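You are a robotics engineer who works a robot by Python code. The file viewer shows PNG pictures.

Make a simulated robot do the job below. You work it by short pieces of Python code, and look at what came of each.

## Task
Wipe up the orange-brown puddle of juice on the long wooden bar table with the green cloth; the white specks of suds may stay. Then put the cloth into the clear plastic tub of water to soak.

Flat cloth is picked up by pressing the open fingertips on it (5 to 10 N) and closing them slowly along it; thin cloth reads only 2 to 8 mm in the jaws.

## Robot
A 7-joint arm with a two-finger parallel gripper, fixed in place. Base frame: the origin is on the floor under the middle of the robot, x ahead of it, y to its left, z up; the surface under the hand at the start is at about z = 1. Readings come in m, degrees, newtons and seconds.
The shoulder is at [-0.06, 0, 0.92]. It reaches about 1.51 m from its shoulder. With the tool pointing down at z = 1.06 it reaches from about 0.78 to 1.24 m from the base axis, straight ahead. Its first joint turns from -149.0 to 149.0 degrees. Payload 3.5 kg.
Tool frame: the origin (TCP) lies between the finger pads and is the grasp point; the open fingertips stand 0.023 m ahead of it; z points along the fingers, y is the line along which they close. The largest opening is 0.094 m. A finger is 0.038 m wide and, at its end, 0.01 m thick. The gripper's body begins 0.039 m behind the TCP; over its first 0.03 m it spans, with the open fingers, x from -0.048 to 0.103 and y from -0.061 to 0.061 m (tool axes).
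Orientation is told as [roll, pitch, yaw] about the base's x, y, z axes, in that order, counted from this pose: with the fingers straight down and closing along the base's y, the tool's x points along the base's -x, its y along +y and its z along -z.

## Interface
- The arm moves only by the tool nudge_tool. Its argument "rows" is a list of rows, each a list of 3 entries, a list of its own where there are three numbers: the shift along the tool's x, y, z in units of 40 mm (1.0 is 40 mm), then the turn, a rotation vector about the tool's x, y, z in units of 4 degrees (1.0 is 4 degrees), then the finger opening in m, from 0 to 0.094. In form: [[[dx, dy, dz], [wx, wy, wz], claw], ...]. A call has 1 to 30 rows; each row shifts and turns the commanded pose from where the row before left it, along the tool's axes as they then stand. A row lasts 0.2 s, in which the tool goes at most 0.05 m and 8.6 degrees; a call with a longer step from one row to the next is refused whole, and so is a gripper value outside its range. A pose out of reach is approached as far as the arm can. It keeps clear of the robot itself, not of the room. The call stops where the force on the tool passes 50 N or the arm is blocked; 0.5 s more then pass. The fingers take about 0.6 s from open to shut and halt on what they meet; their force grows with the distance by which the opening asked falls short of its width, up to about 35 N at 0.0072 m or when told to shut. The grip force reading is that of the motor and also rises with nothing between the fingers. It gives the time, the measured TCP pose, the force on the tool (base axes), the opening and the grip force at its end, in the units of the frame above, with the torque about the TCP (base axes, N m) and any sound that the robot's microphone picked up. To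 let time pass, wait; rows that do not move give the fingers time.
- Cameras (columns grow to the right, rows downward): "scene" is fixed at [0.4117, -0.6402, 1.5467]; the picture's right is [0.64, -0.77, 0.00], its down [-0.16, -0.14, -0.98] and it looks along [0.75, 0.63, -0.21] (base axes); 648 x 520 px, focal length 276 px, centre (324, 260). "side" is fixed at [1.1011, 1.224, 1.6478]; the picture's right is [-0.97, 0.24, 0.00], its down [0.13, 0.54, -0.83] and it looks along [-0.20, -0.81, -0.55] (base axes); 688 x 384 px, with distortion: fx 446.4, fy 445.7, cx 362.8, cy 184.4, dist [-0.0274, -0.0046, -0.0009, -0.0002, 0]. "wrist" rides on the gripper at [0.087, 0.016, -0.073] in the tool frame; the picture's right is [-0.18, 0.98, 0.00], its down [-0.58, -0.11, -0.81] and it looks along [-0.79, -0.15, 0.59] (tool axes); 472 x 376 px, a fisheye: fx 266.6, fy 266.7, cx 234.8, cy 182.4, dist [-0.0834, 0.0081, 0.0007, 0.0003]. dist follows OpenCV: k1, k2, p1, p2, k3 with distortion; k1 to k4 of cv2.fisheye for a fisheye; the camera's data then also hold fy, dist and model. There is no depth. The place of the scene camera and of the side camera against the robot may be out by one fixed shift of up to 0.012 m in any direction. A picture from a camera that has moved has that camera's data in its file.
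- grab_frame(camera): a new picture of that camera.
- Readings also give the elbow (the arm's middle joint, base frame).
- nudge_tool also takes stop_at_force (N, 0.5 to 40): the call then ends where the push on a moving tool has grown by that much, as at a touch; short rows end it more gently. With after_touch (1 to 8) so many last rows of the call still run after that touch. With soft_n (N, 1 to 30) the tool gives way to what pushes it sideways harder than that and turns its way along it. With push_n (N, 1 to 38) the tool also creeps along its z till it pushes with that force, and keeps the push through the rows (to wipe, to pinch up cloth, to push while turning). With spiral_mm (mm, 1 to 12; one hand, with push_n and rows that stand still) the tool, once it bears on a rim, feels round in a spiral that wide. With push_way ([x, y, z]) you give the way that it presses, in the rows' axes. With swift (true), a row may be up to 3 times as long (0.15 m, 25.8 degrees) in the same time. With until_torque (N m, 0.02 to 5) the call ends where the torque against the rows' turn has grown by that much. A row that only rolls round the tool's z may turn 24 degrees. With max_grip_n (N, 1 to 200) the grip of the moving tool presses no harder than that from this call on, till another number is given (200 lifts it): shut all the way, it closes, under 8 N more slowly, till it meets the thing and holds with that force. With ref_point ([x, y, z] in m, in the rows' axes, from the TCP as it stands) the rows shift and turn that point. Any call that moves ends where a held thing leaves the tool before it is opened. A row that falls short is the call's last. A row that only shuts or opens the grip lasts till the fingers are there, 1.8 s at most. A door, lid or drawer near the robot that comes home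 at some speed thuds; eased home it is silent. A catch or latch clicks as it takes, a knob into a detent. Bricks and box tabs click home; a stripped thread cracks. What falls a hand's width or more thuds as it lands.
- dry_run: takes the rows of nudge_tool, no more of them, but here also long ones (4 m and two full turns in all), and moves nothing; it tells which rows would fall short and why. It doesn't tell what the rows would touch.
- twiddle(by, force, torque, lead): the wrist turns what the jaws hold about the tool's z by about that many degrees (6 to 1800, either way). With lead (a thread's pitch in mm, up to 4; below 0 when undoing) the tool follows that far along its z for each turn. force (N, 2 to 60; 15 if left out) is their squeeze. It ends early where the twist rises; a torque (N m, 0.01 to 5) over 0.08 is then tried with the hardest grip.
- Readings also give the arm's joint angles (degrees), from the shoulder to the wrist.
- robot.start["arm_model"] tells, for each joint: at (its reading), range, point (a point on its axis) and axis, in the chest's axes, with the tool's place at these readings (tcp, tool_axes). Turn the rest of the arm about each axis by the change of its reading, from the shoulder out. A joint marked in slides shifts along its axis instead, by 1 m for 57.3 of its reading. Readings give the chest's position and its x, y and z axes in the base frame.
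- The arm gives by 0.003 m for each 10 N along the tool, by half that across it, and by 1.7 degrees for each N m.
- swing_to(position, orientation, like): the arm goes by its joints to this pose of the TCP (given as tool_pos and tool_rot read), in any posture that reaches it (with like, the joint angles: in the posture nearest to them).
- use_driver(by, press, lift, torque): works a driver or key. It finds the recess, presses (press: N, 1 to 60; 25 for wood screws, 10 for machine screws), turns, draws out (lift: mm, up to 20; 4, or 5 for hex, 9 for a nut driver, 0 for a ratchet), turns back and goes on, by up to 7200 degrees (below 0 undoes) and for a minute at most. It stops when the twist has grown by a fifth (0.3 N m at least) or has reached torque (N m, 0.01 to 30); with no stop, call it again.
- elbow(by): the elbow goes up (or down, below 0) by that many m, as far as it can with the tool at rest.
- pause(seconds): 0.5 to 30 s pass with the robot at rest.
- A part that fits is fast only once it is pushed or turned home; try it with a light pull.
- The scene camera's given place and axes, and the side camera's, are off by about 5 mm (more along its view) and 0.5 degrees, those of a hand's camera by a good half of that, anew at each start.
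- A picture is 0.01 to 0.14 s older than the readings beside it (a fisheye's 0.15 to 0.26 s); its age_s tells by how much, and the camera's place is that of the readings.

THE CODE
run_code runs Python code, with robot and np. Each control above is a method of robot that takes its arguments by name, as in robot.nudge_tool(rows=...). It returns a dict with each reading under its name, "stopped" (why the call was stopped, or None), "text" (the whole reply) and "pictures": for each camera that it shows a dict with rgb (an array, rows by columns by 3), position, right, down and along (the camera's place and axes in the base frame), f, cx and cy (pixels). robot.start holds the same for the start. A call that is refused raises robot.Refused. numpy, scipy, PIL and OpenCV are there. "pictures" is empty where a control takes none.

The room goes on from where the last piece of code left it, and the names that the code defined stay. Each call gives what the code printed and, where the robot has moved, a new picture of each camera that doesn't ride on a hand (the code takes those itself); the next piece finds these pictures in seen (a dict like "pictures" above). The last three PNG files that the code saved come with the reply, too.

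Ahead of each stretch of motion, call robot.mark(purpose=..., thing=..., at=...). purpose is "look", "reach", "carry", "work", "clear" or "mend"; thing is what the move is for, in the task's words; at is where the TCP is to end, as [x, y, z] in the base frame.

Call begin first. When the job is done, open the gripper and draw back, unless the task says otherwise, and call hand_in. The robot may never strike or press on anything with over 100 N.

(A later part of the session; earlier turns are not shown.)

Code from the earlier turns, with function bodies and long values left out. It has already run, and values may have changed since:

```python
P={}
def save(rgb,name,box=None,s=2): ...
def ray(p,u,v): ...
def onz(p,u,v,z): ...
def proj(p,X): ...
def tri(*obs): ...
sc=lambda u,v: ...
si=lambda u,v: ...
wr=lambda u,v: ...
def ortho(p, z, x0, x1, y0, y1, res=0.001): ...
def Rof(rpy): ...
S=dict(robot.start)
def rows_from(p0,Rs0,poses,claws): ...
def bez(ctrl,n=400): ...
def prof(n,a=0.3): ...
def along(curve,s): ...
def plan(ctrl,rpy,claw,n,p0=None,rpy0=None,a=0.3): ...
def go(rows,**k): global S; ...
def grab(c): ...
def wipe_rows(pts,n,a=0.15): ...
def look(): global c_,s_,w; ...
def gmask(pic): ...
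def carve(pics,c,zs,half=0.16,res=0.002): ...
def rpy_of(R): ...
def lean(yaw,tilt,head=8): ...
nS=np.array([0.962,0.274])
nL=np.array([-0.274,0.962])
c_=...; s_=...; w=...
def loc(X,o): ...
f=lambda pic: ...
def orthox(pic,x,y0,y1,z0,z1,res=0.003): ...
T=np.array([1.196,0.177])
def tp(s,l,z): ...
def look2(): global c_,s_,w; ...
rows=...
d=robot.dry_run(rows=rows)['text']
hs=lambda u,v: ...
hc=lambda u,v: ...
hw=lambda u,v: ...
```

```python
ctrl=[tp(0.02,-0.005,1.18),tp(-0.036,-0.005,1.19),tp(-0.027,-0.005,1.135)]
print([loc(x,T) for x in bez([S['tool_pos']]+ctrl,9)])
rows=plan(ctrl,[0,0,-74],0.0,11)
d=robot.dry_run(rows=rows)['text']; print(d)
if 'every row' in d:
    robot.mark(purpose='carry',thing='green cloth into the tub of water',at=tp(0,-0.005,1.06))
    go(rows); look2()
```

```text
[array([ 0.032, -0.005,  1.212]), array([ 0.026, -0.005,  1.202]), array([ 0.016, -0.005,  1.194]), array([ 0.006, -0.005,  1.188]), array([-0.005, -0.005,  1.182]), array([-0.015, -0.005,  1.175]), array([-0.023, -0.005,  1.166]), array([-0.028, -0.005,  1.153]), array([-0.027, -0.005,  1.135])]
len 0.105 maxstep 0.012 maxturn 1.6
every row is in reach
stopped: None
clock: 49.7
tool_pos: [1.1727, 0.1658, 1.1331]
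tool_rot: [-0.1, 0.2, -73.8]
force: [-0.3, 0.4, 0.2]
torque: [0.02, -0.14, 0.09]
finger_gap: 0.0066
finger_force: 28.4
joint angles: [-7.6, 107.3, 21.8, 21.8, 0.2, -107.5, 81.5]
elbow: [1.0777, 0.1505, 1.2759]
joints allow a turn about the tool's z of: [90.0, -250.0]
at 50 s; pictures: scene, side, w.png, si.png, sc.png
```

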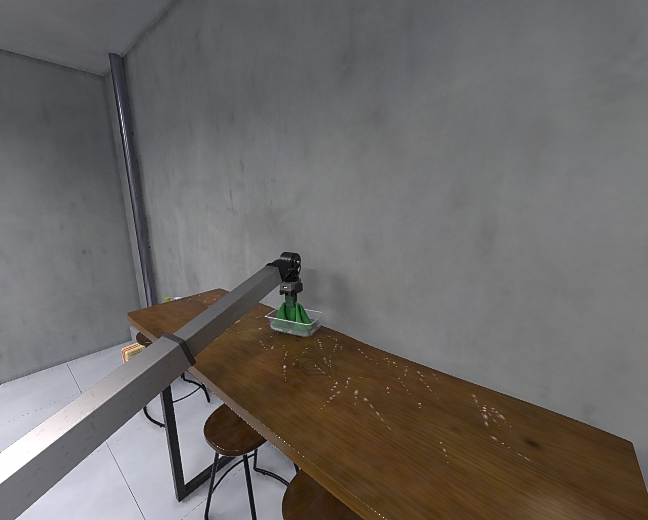

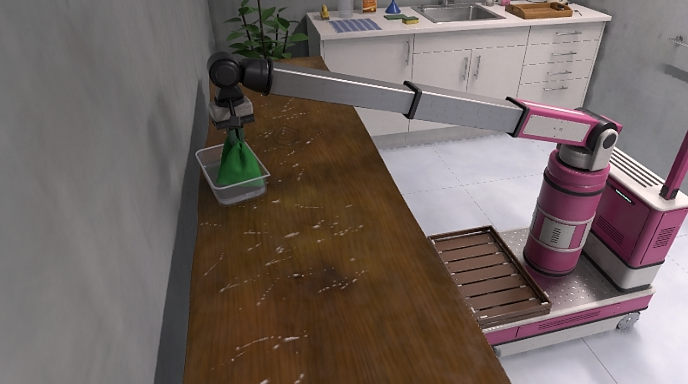

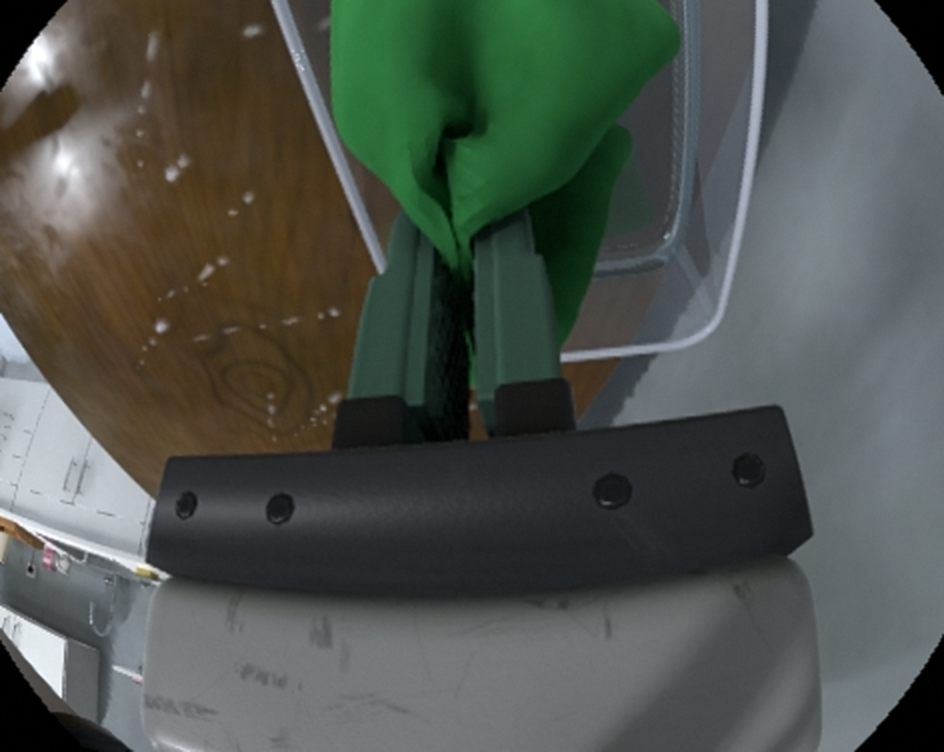

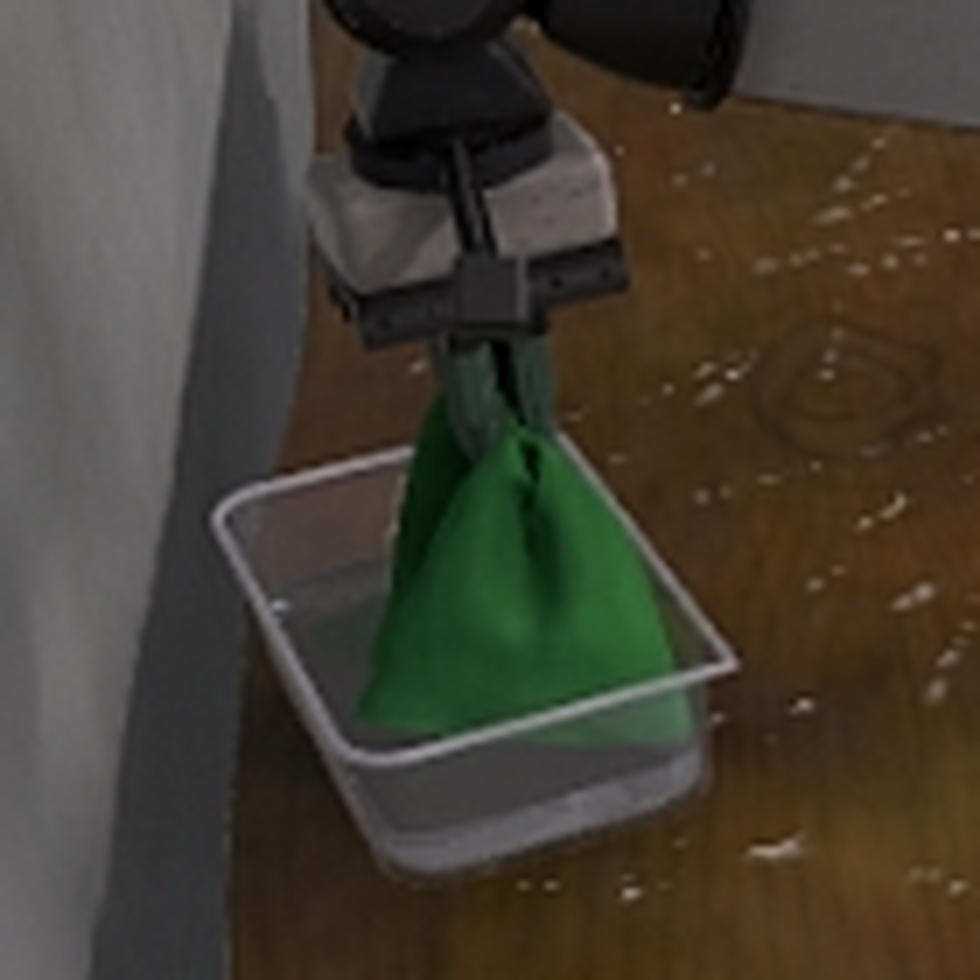

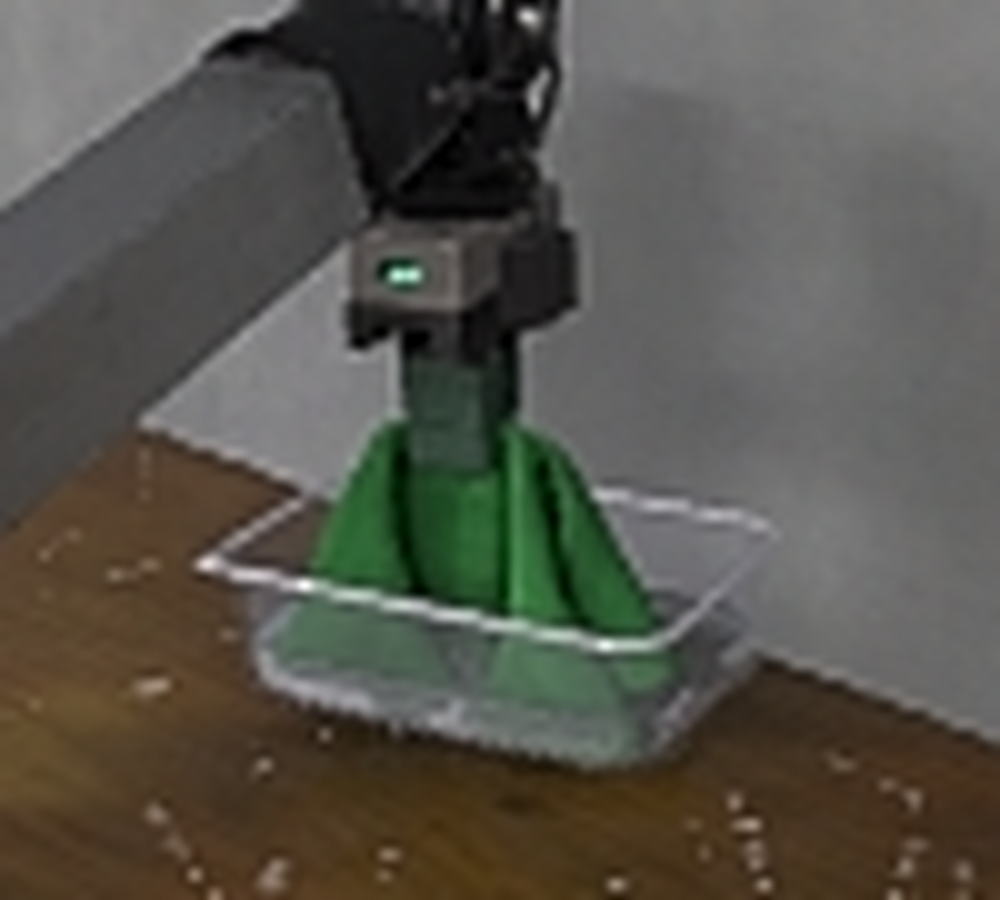

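```python
ctrl=[tp(-0.012,-0.005,1.105),tp(0,-0.005,1.09),tp(0,-0.005,1.05)]
rows=plan(ctrl,[0,0,-74],0.0,10)
d=robot.dry_run(rows=rows)['text']; print(d)
if 'every row' in d:
    robot.mark(purpose='carry',thing='green cloth into the tub of water',at=tp(0,-0.005,1.05))
    go(rows); look2()
```

```text
len 0.088 maxstep 0.011 maxturn 0.0
every row is in reach
stopped: None
clock: 52.2
tool_pos: [1.1965, 0.17, 1.0515]
tool_rot: [-0.1, 0.2, -73.8]
force: [0.2, -0.2, 0.3]
torque: [0.01, -0.1, 0.06]
finger_gap: 0.0066
finger_force: 28.2
joint angles: [-7.7, 103.5, 21.9, 21.9, 0.2, -103.6, 81.6]
elbow: [1.0997, 0.1572, 1.2]
joints allow a turn about the tool's z of: [90.0, -250.0]
at 52 s; pictures: scene, side, w.png, si.png, sc.png
```

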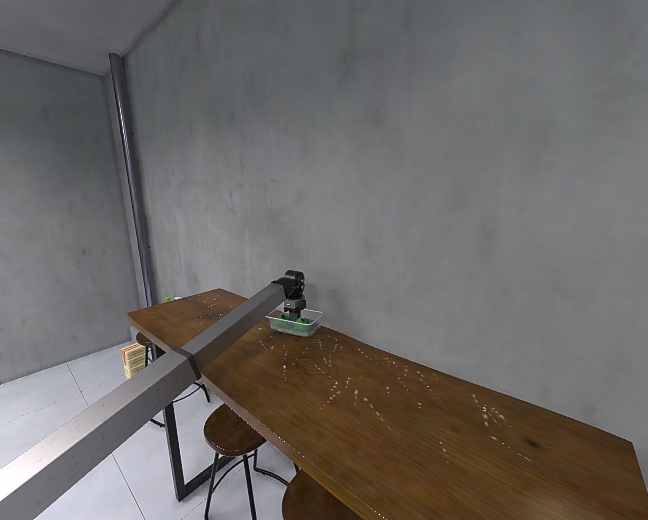

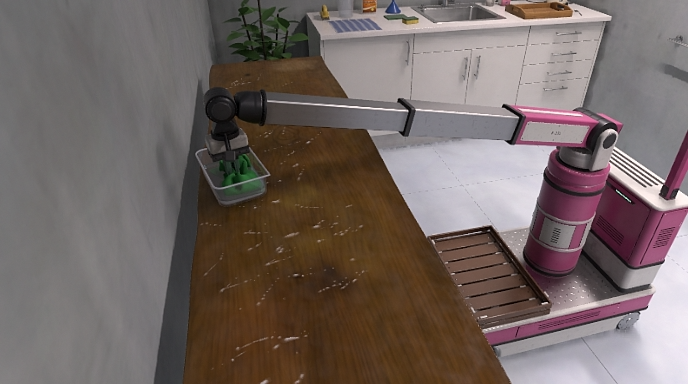

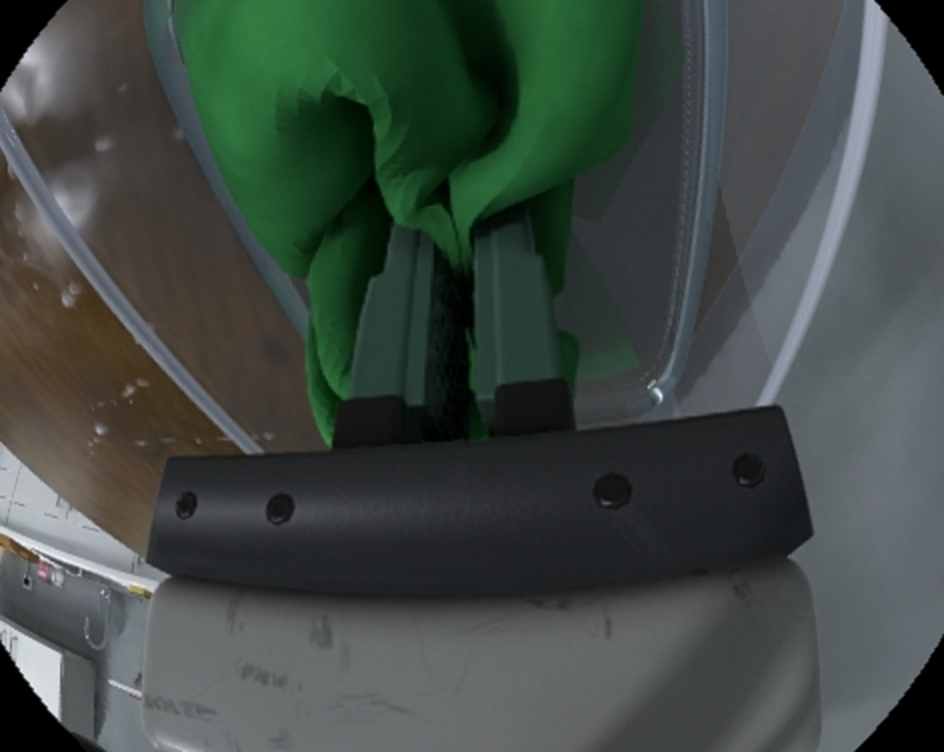

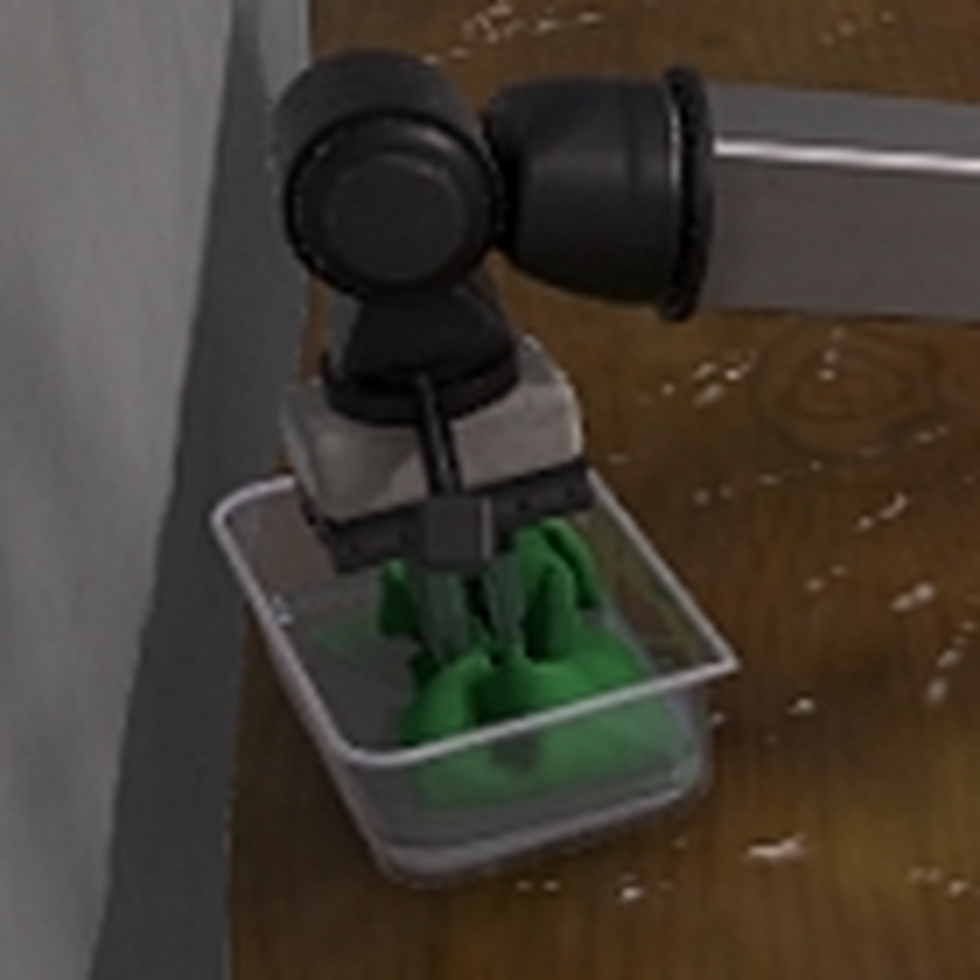

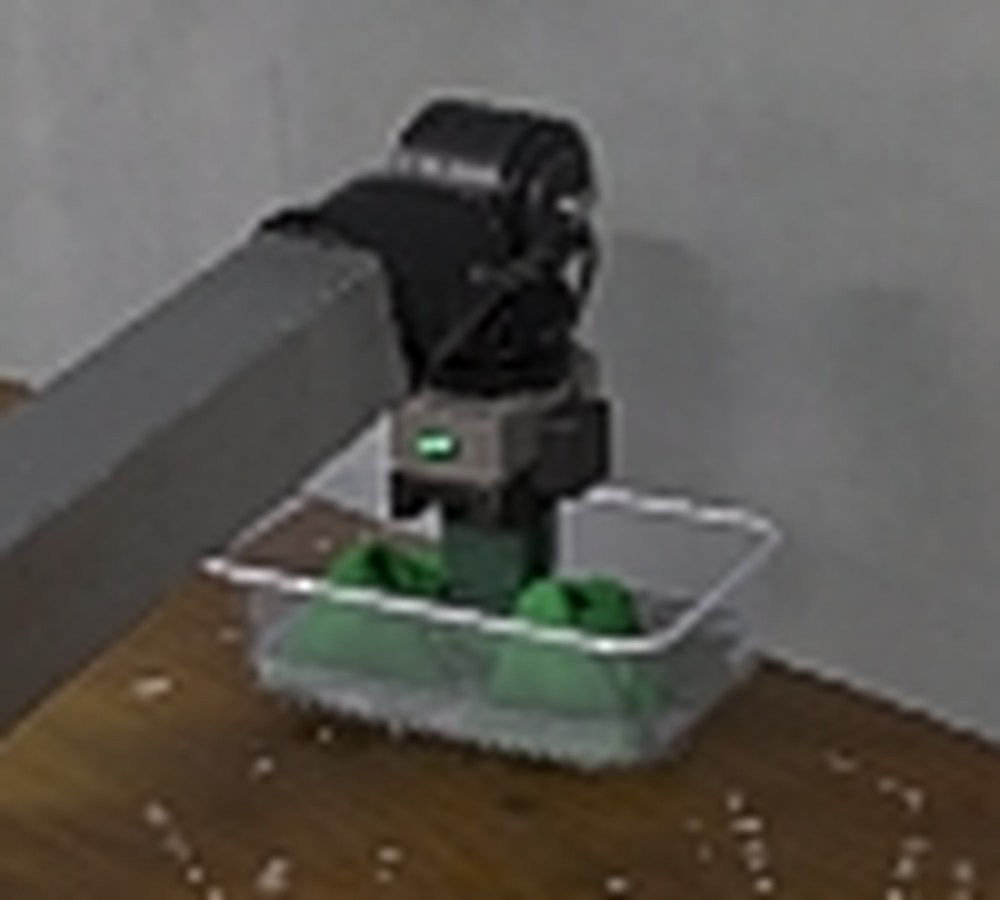

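```python
p=np.array(S['tool_pos'])
end=[1.135,0.162,1.21]
up=plan([[p[0],p[1],1.13],[p[0]-0.005,p[1],1.18],end],[0,0,-74],[0.05]*5+[0.06,0.075,0.09,0.094,0.094,0.094])
rows=[[[0,0,0],[0,0,0],c] for c in (0.025,0.05,0.05)]+up
d=robot.dry_run(rows=rows)['text']; print(d)
if 'every row' in d:
    robot.mark(purpose='clear',thing='green cloth in the tub of water',at=end)
    go(rows); look2()
```

```text
Traceback (most recent call last):
  File "code22", line 3, in <module>
    up=plan([[p[0],p[1],1.13],[p[0]-0.005,p[1],1.18],end],[0,0,-74],[0.05]*5+[0.06,0.075,0.09,0.094,0.094,0.094])
TypeError: plan() missing 1 required positional argument: 'n'
at 52 s; pictures: none, as the robot has not moved
```

```python
up=plan([[p[0],p[1],1.13],[p[0]-0.005,p[1],1.18],end],[0,0,-74],[0.05]*5+[0.06,0.075,0.09,0.094,0.094,0.094],11)
rows=[[[0,0,0],[0,0,0],c] for c in (0.025,0.05,0.05)]+up
d=robot.dry_run(rows=rows)['text']; print(d)
if 'every row' in d:
    robot.mark(purpose='clear',thing='green cloth in the tub of water',at=end)
    go(rows); look2()
```

```text
len 0.181 maxstep 0.021 maxturn 0.0
every row is in reach
stopped: None
clock: 56.1
tool_pos: [1.1336, 0.1656, 1.2088]
tool_rot: [0.0, 0.0, -74.4]
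force: [0.1, -1.2, -0.4]
torque: [0.03, 0.02, -0.02]
finger_gap: 0.0933
finger_force: 0.0
joint angles: [-7.8, 111.0, 21.5, 21.5, 0.1, -111.0, 82.1]
elbow: [1.0443, 0.1533, 1.3443]
joints allow a turn about the tool's z of: [90.0, -60.0]
at 56 s; pictures: scene, side, w.png, si.png, sc.png
```

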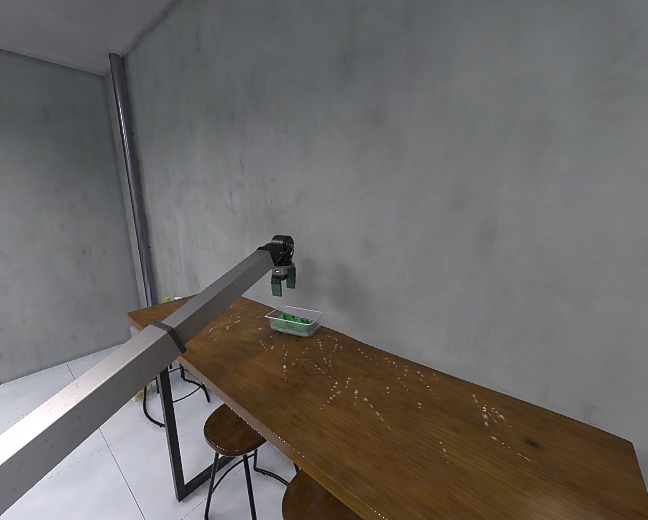

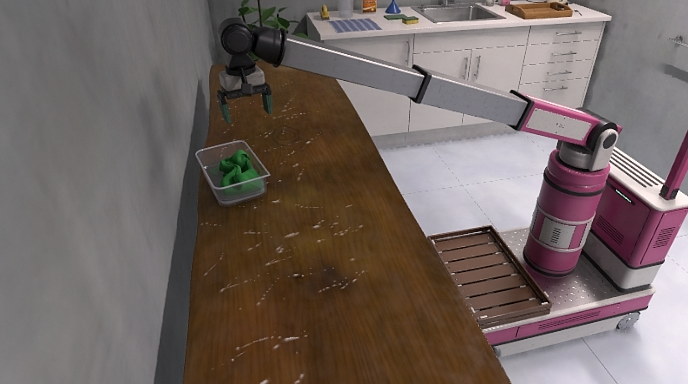

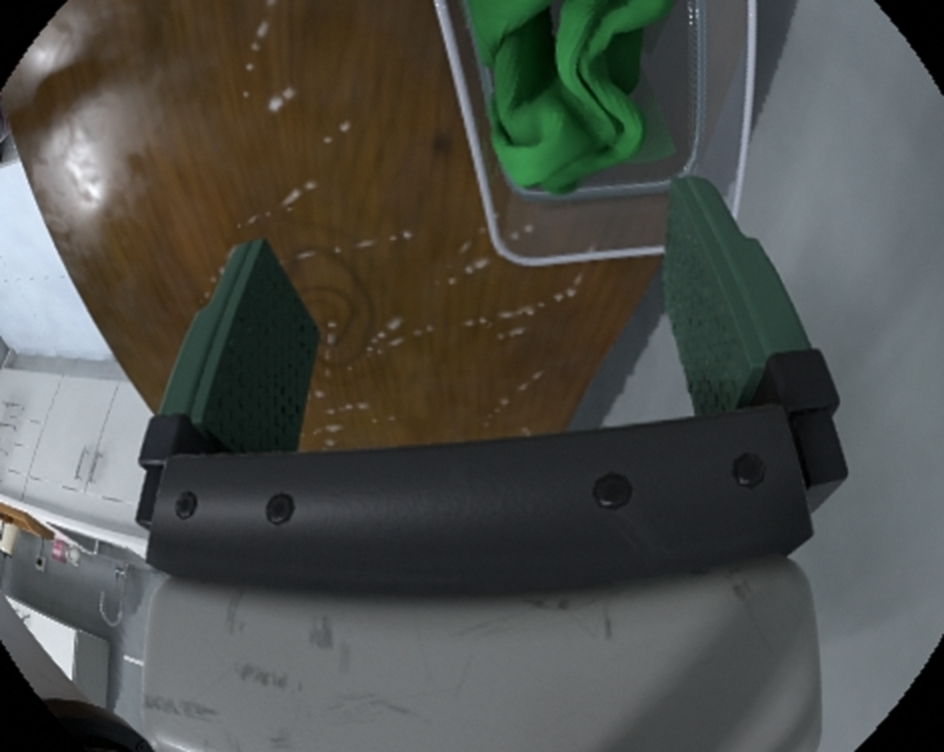

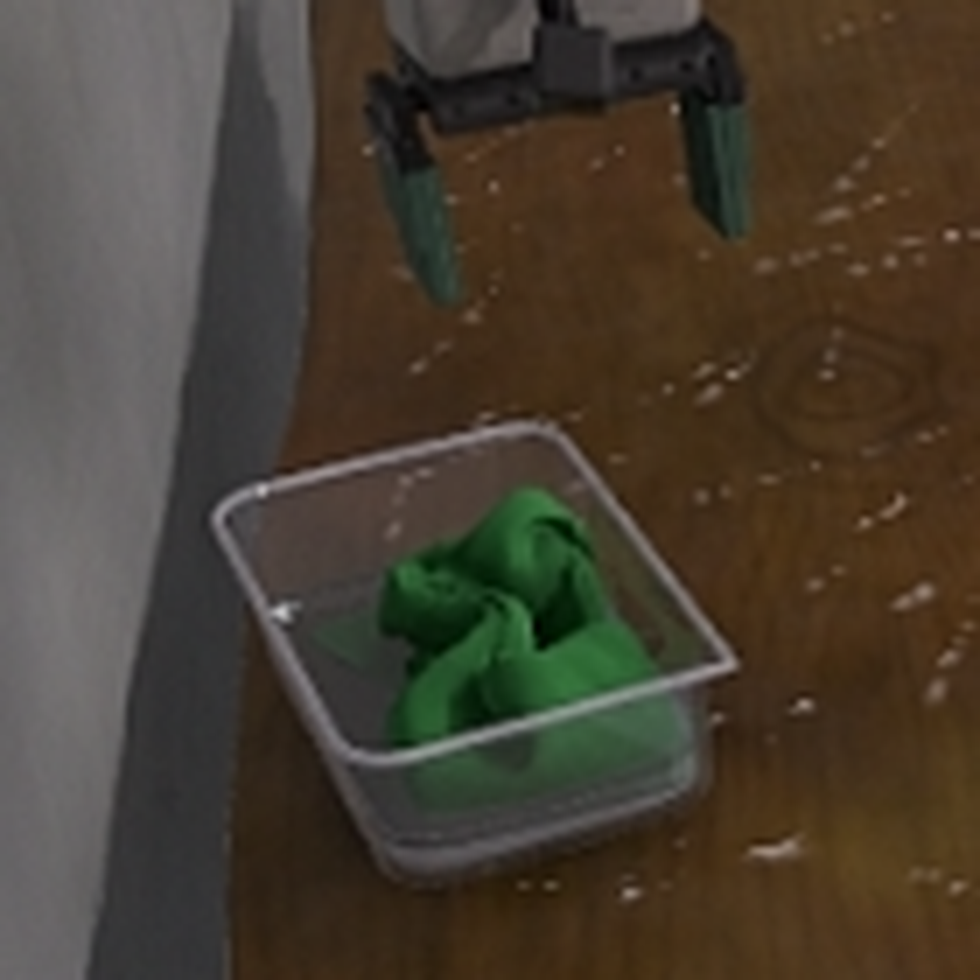

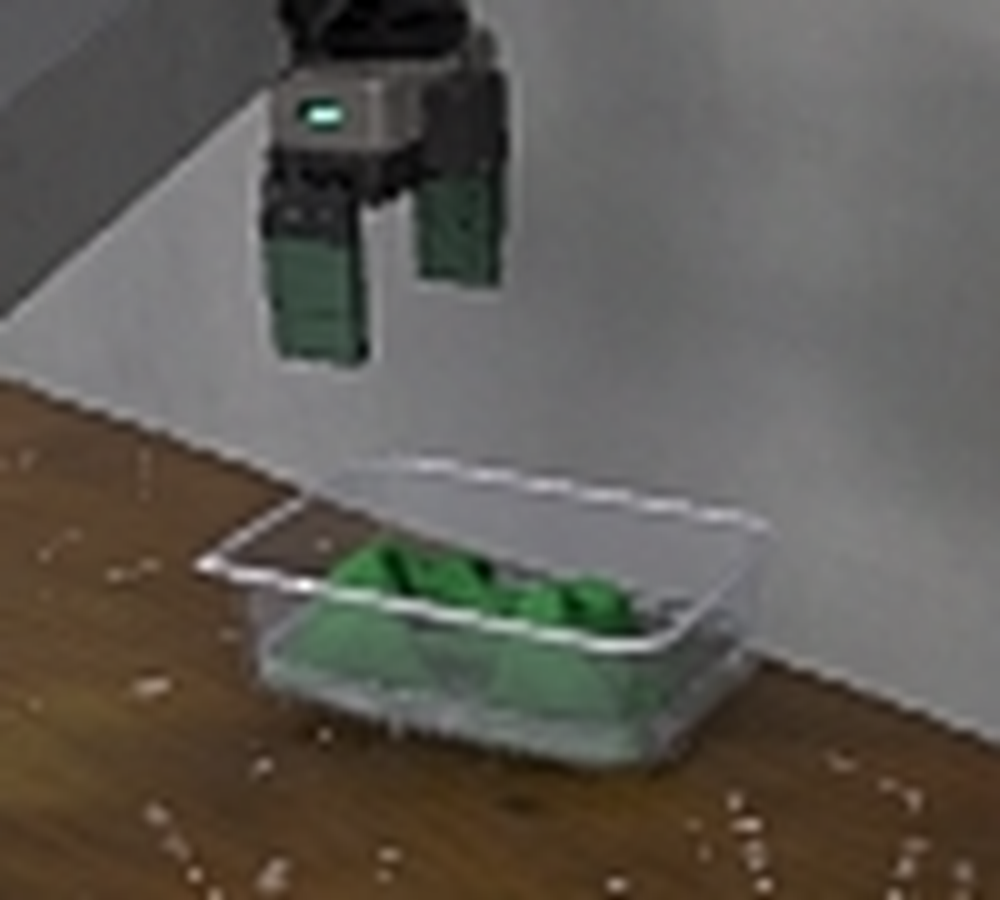

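```python
av=grab('side'); av=dict(av); av['rgb']=np.mean([grab('side')['rgb'] for _ in range(3)],0)
f=lambda pic:np.clip(np.asarray(pic['rgb']).astype(float)[120:384,180:500]*1.7,0,255)
save(np.hstack([f(P['side']),f(av)]),'a.png',s=2.5)
c_=grab('scene')
g=lambda pic:np.clip(np.asarray(pic['rgb']).astype(float)[270:520,100:350]*1.15,0,255)
save(np.hstack([g(P['scene']),g(c_)]),'b.png',s=3)
```

```text
at 56 s; pictures: a.png, b.png
```

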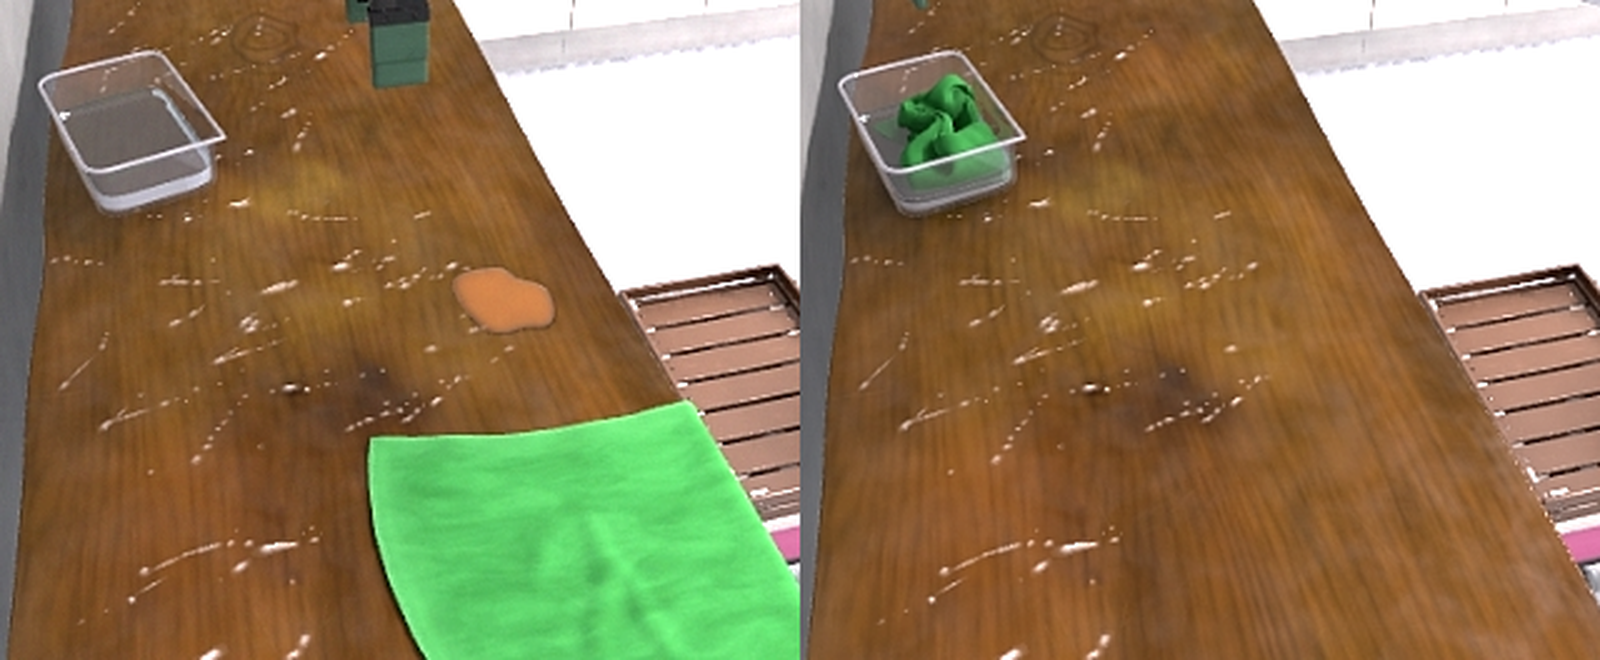

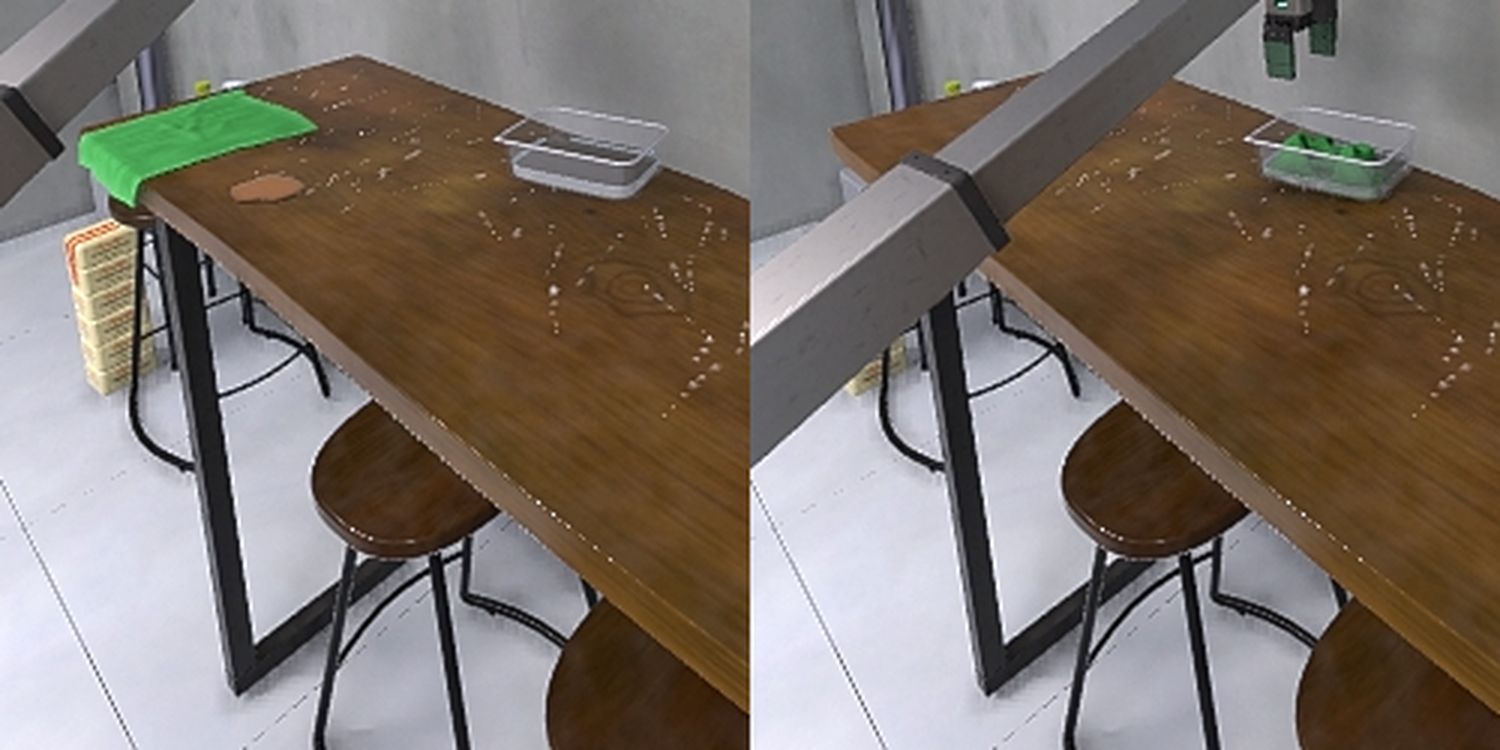

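Request:
hand_in()

```text
Handed in.
```

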